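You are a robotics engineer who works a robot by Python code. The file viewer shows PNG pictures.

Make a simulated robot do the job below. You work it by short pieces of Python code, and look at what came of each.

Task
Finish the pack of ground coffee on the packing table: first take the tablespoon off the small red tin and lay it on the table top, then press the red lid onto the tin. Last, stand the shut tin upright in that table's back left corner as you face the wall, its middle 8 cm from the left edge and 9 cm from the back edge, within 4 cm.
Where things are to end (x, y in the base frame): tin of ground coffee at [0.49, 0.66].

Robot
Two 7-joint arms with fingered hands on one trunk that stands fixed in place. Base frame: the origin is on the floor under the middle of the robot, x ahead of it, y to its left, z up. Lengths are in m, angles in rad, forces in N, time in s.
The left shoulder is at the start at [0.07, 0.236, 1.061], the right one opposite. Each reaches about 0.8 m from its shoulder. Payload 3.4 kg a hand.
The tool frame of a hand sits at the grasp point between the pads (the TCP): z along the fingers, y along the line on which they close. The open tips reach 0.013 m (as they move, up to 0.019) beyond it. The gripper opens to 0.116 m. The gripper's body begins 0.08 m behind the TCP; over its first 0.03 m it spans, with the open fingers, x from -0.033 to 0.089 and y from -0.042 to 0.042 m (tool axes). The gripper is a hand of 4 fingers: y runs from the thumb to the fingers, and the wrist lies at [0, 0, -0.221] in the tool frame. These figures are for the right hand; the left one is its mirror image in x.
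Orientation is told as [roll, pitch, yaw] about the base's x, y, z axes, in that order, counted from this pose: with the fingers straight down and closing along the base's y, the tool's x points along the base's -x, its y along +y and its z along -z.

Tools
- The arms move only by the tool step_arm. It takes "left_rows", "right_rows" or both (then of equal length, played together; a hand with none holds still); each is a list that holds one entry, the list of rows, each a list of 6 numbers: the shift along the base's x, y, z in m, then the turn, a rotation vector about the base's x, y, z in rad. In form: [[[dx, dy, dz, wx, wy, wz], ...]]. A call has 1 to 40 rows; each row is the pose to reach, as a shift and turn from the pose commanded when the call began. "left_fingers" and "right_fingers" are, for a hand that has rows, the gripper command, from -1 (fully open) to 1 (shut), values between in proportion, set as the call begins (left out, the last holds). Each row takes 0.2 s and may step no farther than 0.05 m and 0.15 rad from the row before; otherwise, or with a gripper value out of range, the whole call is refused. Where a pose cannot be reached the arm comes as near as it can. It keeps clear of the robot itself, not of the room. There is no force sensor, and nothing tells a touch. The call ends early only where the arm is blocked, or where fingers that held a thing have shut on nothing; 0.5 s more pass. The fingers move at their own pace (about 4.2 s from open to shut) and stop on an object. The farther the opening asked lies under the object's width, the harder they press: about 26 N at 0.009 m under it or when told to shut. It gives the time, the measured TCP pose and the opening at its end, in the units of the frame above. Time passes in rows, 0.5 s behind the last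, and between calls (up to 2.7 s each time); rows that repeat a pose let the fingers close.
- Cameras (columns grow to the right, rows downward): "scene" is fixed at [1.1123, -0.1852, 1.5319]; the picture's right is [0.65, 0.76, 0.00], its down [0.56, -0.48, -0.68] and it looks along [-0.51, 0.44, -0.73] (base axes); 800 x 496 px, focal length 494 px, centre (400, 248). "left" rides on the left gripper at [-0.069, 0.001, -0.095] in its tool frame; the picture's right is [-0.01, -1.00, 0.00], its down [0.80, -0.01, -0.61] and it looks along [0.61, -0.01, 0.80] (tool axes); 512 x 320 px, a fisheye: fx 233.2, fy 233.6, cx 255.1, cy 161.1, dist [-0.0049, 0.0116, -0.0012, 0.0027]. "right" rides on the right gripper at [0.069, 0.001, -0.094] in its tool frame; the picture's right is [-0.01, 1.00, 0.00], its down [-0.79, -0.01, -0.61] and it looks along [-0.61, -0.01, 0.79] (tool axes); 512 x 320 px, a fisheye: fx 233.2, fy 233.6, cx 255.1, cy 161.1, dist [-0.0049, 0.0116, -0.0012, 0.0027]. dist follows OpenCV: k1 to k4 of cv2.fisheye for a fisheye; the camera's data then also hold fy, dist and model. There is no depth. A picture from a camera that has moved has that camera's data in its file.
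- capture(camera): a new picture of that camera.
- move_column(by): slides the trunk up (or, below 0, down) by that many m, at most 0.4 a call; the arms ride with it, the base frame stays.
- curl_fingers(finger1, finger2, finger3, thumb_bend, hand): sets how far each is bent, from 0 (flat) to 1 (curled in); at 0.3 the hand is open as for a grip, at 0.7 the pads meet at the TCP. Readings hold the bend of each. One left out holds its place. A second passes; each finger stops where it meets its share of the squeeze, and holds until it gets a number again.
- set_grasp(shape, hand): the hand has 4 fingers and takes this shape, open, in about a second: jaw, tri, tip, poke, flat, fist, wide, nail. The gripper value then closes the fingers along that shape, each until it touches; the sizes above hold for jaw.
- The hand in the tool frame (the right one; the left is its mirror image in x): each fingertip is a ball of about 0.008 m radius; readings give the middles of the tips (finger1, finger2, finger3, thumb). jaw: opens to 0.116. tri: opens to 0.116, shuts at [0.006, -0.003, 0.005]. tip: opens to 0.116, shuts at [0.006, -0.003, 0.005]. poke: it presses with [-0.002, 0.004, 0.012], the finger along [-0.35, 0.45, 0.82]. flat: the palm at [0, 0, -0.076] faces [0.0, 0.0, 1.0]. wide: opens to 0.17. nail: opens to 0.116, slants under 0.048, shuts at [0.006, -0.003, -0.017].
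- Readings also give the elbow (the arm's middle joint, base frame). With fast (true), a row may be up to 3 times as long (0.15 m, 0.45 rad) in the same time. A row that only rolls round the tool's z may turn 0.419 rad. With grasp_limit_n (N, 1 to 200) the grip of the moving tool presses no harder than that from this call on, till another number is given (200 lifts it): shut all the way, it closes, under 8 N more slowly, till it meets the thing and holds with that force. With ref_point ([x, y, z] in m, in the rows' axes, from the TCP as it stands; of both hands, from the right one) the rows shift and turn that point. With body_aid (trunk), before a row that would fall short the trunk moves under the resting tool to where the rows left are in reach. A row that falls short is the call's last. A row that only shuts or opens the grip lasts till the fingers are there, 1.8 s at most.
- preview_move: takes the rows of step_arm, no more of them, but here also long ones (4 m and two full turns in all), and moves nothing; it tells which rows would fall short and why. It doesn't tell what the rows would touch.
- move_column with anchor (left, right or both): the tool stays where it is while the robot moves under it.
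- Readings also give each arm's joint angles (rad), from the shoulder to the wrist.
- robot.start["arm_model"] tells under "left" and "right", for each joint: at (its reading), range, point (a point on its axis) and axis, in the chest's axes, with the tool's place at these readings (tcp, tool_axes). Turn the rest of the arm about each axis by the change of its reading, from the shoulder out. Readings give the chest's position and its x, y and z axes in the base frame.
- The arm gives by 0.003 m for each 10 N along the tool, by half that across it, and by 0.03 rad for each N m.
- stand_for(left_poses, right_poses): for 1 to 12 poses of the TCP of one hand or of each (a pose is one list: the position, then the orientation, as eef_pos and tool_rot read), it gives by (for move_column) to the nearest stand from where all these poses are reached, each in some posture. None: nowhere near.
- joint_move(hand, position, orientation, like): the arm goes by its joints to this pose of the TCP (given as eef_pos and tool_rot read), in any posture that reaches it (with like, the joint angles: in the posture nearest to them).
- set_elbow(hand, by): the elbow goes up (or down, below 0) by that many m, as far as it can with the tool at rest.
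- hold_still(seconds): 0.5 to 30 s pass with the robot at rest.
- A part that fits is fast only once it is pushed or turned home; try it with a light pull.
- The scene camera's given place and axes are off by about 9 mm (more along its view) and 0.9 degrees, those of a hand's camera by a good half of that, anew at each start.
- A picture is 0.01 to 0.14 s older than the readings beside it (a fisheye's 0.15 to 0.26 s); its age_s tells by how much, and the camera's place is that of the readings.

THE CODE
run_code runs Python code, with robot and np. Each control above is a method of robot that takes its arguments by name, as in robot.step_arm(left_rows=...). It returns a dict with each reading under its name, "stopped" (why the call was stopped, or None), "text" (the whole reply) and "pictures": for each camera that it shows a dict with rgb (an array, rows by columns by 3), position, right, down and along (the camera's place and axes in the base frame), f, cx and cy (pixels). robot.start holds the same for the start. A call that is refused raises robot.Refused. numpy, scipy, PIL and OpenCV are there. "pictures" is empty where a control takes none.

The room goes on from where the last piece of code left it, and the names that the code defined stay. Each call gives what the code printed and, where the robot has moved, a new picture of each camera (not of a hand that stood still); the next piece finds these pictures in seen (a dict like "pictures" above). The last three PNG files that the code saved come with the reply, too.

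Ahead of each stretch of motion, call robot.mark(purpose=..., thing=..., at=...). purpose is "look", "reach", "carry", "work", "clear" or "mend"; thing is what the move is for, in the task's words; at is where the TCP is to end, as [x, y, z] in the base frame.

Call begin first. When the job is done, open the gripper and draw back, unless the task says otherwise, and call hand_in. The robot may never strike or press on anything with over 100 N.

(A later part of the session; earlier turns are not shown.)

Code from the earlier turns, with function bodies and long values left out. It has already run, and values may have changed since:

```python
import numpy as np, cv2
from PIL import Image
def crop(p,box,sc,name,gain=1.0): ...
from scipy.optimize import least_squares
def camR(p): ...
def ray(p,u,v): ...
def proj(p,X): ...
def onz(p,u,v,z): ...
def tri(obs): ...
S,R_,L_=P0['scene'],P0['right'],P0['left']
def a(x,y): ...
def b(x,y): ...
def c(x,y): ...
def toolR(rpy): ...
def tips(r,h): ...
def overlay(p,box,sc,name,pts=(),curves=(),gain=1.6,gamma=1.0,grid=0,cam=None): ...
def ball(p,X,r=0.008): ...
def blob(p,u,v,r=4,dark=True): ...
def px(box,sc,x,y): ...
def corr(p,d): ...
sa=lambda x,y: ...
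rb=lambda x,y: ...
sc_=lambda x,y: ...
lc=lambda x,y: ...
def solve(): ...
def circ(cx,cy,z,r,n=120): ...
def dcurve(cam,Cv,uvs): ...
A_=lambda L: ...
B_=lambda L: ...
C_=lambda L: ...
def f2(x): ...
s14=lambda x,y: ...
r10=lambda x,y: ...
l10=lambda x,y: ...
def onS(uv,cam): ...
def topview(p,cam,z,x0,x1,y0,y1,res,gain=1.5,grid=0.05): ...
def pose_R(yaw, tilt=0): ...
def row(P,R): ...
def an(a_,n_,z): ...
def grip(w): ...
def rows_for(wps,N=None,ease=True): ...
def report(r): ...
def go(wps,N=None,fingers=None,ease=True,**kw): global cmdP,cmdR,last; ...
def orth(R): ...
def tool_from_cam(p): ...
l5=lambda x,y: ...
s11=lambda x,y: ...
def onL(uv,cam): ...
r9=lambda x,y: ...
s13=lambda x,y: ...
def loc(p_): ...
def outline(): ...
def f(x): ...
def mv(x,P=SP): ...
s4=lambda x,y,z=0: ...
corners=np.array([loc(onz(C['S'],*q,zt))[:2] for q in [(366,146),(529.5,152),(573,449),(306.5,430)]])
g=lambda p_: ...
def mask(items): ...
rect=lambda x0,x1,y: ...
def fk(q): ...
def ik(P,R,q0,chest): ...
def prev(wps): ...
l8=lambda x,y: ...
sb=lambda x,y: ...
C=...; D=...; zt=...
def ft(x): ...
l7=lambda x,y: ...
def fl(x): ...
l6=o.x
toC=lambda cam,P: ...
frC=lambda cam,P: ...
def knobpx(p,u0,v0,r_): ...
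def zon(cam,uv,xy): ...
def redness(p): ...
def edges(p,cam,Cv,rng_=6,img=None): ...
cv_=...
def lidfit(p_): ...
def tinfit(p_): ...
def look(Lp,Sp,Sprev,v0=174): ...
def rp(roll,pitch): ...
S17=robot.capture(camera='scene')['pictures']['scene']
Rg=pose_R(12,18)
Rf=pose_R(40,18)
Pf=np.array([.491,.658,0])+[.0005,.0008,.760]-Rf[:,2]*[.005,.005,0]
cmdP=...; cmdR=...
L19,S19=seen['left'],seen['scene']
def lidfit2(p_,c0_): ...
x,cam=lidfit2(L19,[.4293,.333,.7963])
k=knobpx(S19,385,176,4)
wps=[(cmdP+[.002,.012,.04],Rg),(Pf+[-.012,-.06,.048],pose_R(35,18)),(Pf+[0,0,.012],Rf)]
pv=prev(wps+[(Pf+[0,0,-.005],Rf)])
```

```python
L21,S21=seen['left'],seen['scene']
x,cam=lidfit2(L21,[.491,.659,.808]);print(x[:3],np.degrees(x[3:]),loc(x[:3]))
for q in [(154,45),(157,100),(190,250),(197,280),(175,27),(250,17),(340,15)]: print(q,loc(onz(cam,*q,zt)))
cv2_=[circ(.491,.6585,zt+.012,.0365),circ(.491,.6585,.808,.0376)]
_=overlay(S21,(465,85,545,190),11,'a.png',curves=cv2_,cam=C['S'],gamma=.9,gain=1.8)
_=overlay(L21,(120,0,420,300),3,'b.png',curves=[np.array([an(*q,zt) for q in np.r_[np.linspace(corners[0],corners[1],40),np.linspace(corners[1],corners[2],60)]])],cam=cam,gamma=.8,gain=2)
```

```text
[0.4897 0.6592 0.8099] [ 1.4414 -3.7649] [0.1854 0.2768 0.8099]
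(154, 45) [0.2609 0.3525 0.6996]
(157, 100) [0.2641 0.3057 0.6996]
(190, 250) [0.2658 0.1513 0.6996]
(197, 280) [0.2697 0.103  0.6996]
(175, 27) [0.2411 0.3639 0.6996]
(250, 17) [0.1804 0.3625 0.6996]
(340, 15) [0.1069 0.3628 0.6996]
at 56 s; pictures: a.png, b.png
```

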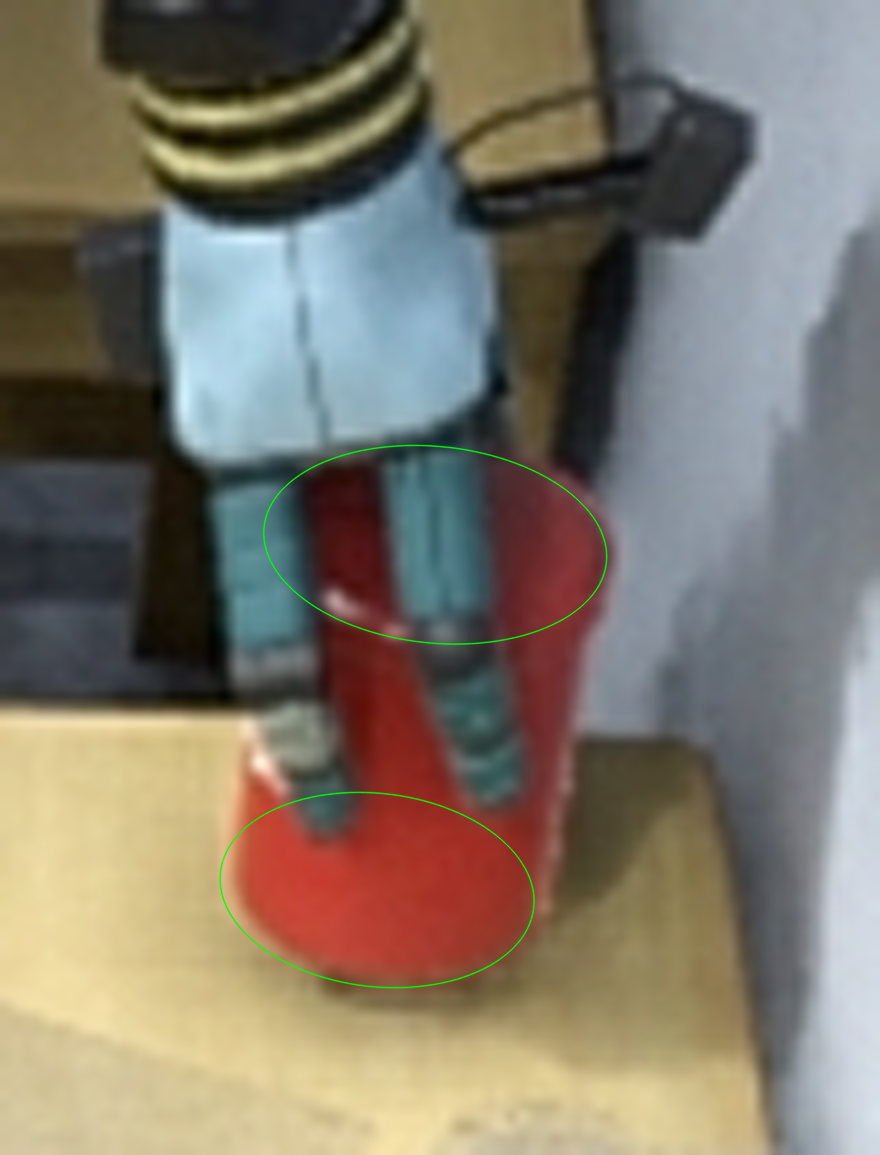

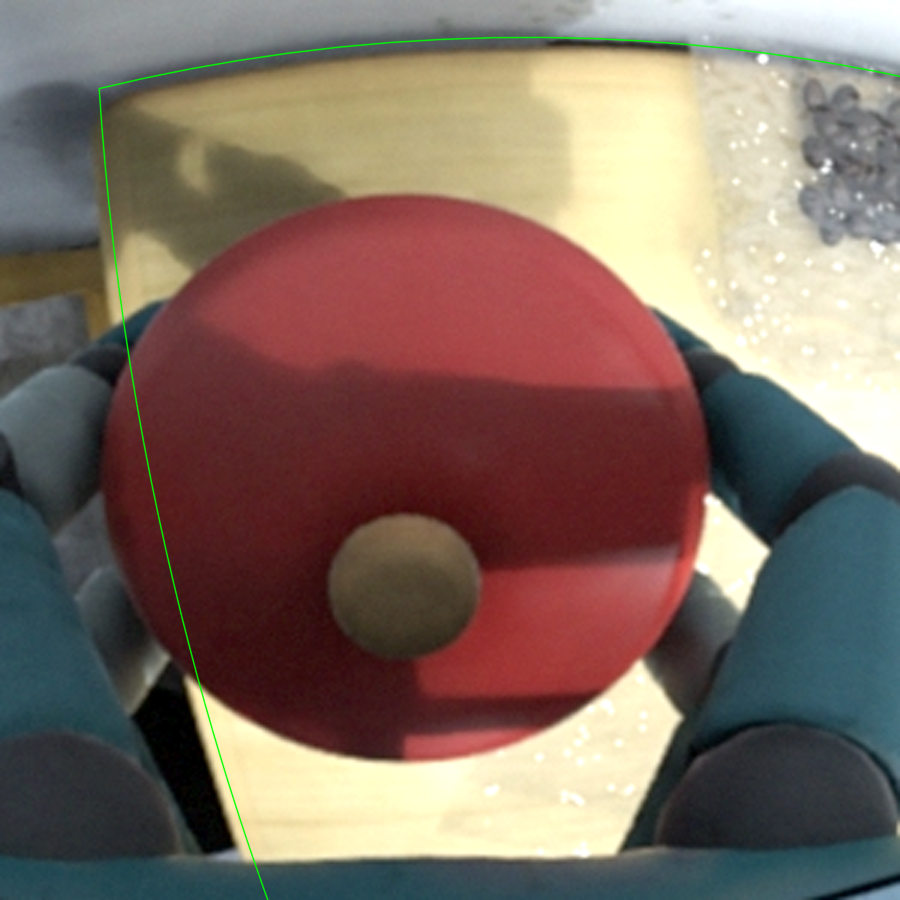

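```python
r=go([([cmdP[0]-.0014,cmdP[1]-.0014,.7575],pose_R(40,17.3))],N=4)
Pe=np.array([.39,.55,.90])
robot.mark(purpose='clear',thing='shut tin of ground coffee',at=Pe.tolist())
r=go([(cmdP,cmdR)],N=2,fingers=grip(.098))
```

```text
4 rows
stopped None t 57.4
cmd [0.4889 0.6564 0.7575] meas [0.4886, 0.6549, 0.7611] err [-0.0003 -0.0015  0.0036] rot [0.003, -0.305, 0.693] roterr [ 0.0042 -0.0005 -0.0042]
w 0.0575 [0.49, 0.49, 0.51, 0.5] [[-0.0191, 0.039, 0.0045], [0.0193, 0.0387, 0.005], [0.0189, -0.0359, 0.0061], [-0.0193, -0.0363, 0.0045]]
q [-0.838, 1.855, 0.745, 1.063, 1.667, -1.281, 1.977] elbow [0.1555, 0.4922, 0.9692] chest [0.0022, 0.0024, 0.921]
2 rows
stopped None t 58.7
cmd [0.4889 0.6564 0.7575] meas [0.4895, 0.6551, 0.7598] err [ 0.0006 -0.0013  0.0023] rot [0.0, -0.304, 0.694] roterr [ 0.0013 -0.0016 -0.0041]
w 0.0987 [0.36, 0.36, 0.36, 0.36] [[-0.0193, 0.0577, 0.005], [0.0193, 0.0566, 0.005], [0.0187, -0.0569, 0.0053], [-0.0186, -0.0567, 0.0046]]
q [-0.838, 1.852, 0.744, 1.066, 1.667, -1.278, 1.979] elbow [0.1553, 0.4924, 0.9703] chest [0.0024, 0.0027, 0.921]
at 59 s; pictures: scene, left
```

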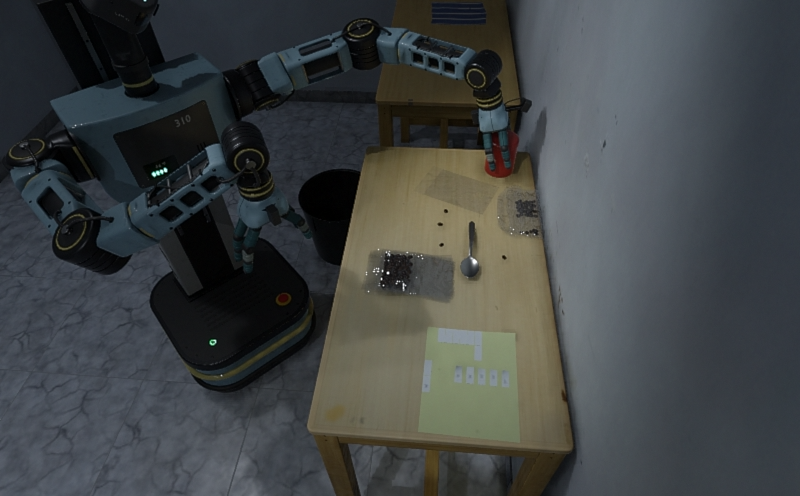

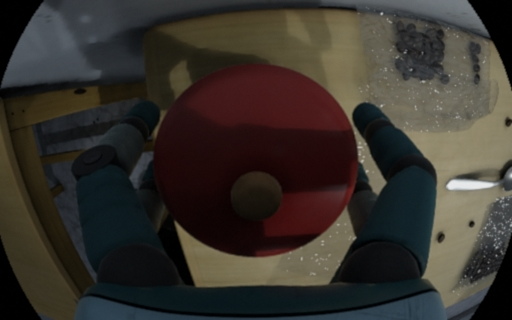

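```python
wps=[(cmdP-cmdR[:,2]*.075,cmdR),(Pe,cmdR)]
pv=prev(wps);print(pv)
if pv.startswith('every'): r=go(wps,N=8,fingers=-1.0)
```

```text
every row is in reach
8 rows
stopped None t 61.4
cmd [0.39 0.55 0.9 ] meas [0.3896, 0.5493, 0.9007] err [-0.0004 -0.0007  0.0007] rot [0.0, -0.304, 0.694] roterr [ 0.0013 -0.0016 -0.0041]
w 0.1161 [0.3, 0.3, 0.3, 0.3] [[-0.0192, 0.0657, 0.0043], [0.0184, 0.0663, 0.0045], [0.019, -0.0659, 0.0053], [-0.0188, -0.0654, 0.0045]]
q [-0.243, 1.546, 0.885, 1.703, 1.391, -1.986, 2.281] elbow [0.09, 0.5087, 0.9331] chest [0.0021, 0.0025, 0.921]
at 61 s; pictures: scene, left
```

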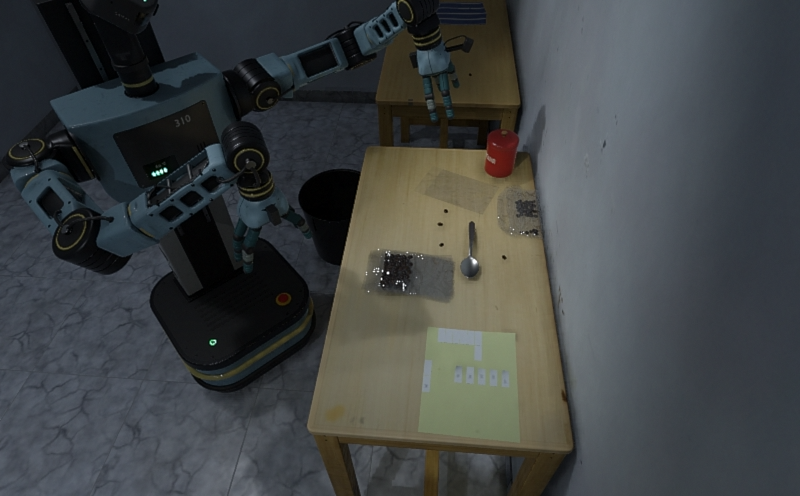

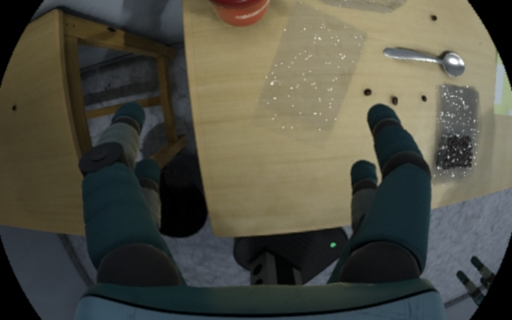

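```python
Sf=robot.capture(camera='scene')['pictures']['scene'];Lf=robot.capture(camera='left')['pictures']['left']
cv2_=[circ(.49,.657,zt+.001,.0362),circ(.49,.657,.7962,.0376),circ(.49,.657,.8148,.007)]
_=overlay(Sf,(465,115,545,190),12,'a.png',curves=cv2_,cam=C['S'],gamma=.9,gain=1.8)
Image.fromarray(np.hstack([overlay(p_,(340,120,570,320),4,None,gain=1.5) for p_ in(S,Sf)])).save('b.png')
print([blob(Sf,*q) for q in [(445.5,210.5),(440,224),(441.5,244.5),(504,257)]])
```

```text
[(np.float64(445.53), np.float64(210.67)), (np.float64(439.85), np.float64(223.94)), (np.float64(441.18), np.float64(244.4)), (np.float64(503.7), np.float64(256.95))]
at 61 s; pictures: a.png, b.png
```

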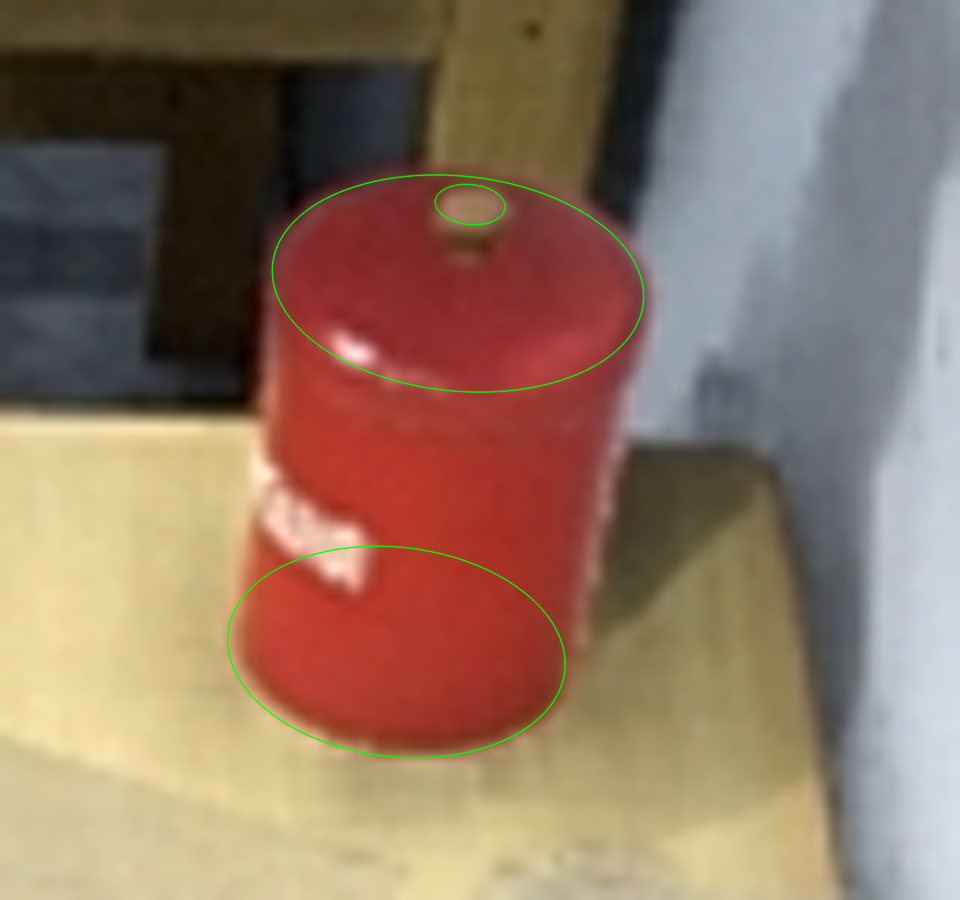

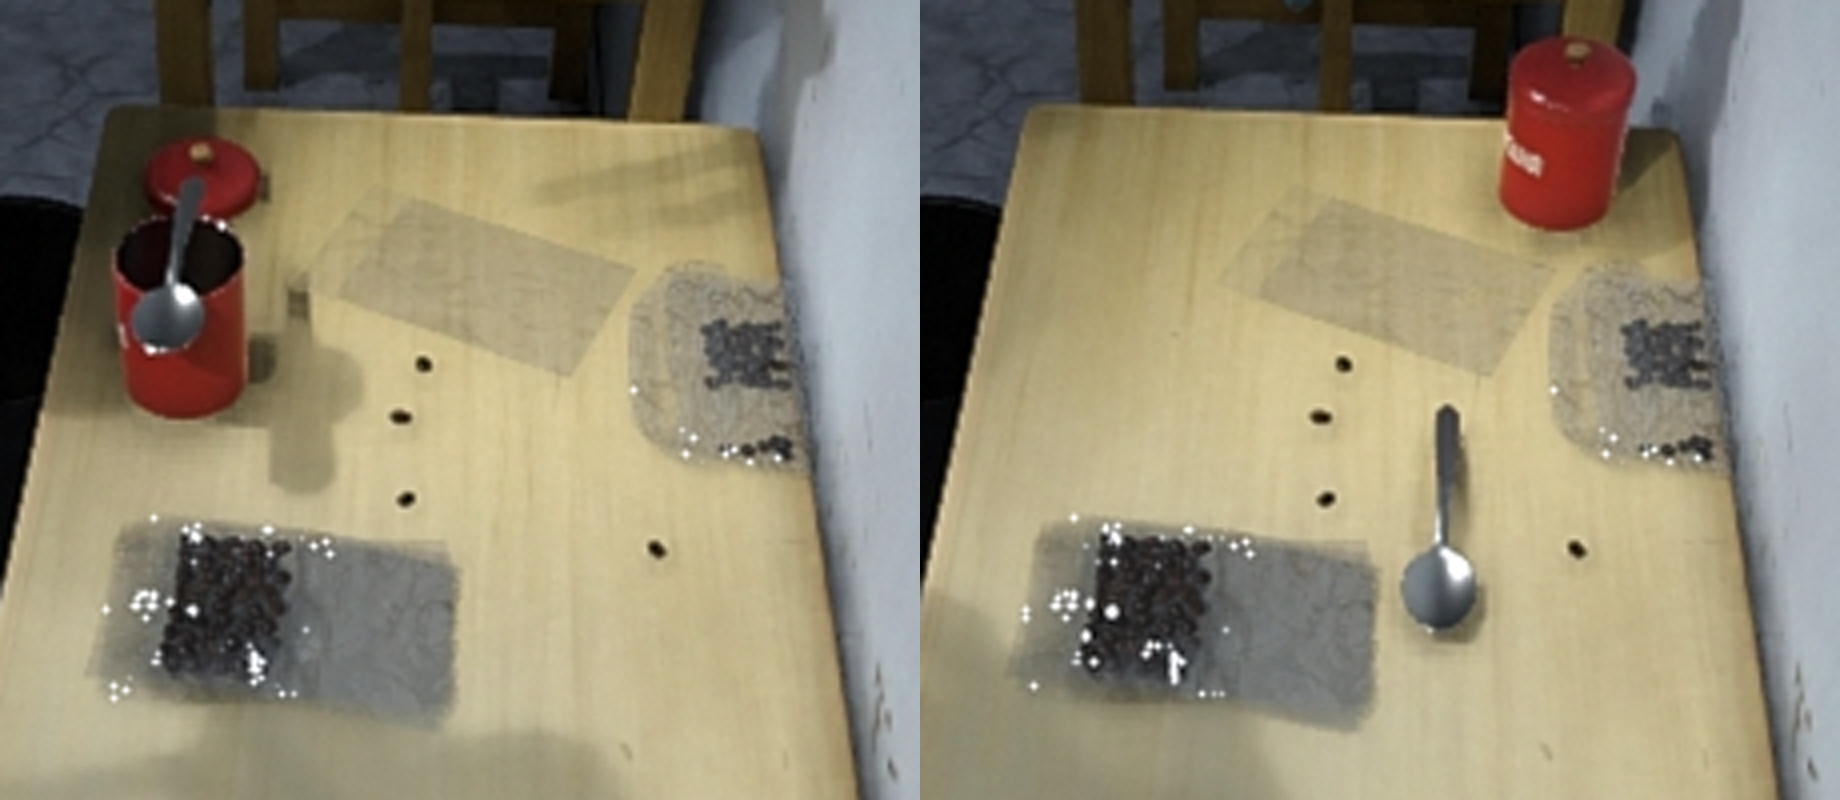

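Request:
hand_in()

```text
Handed in.
```

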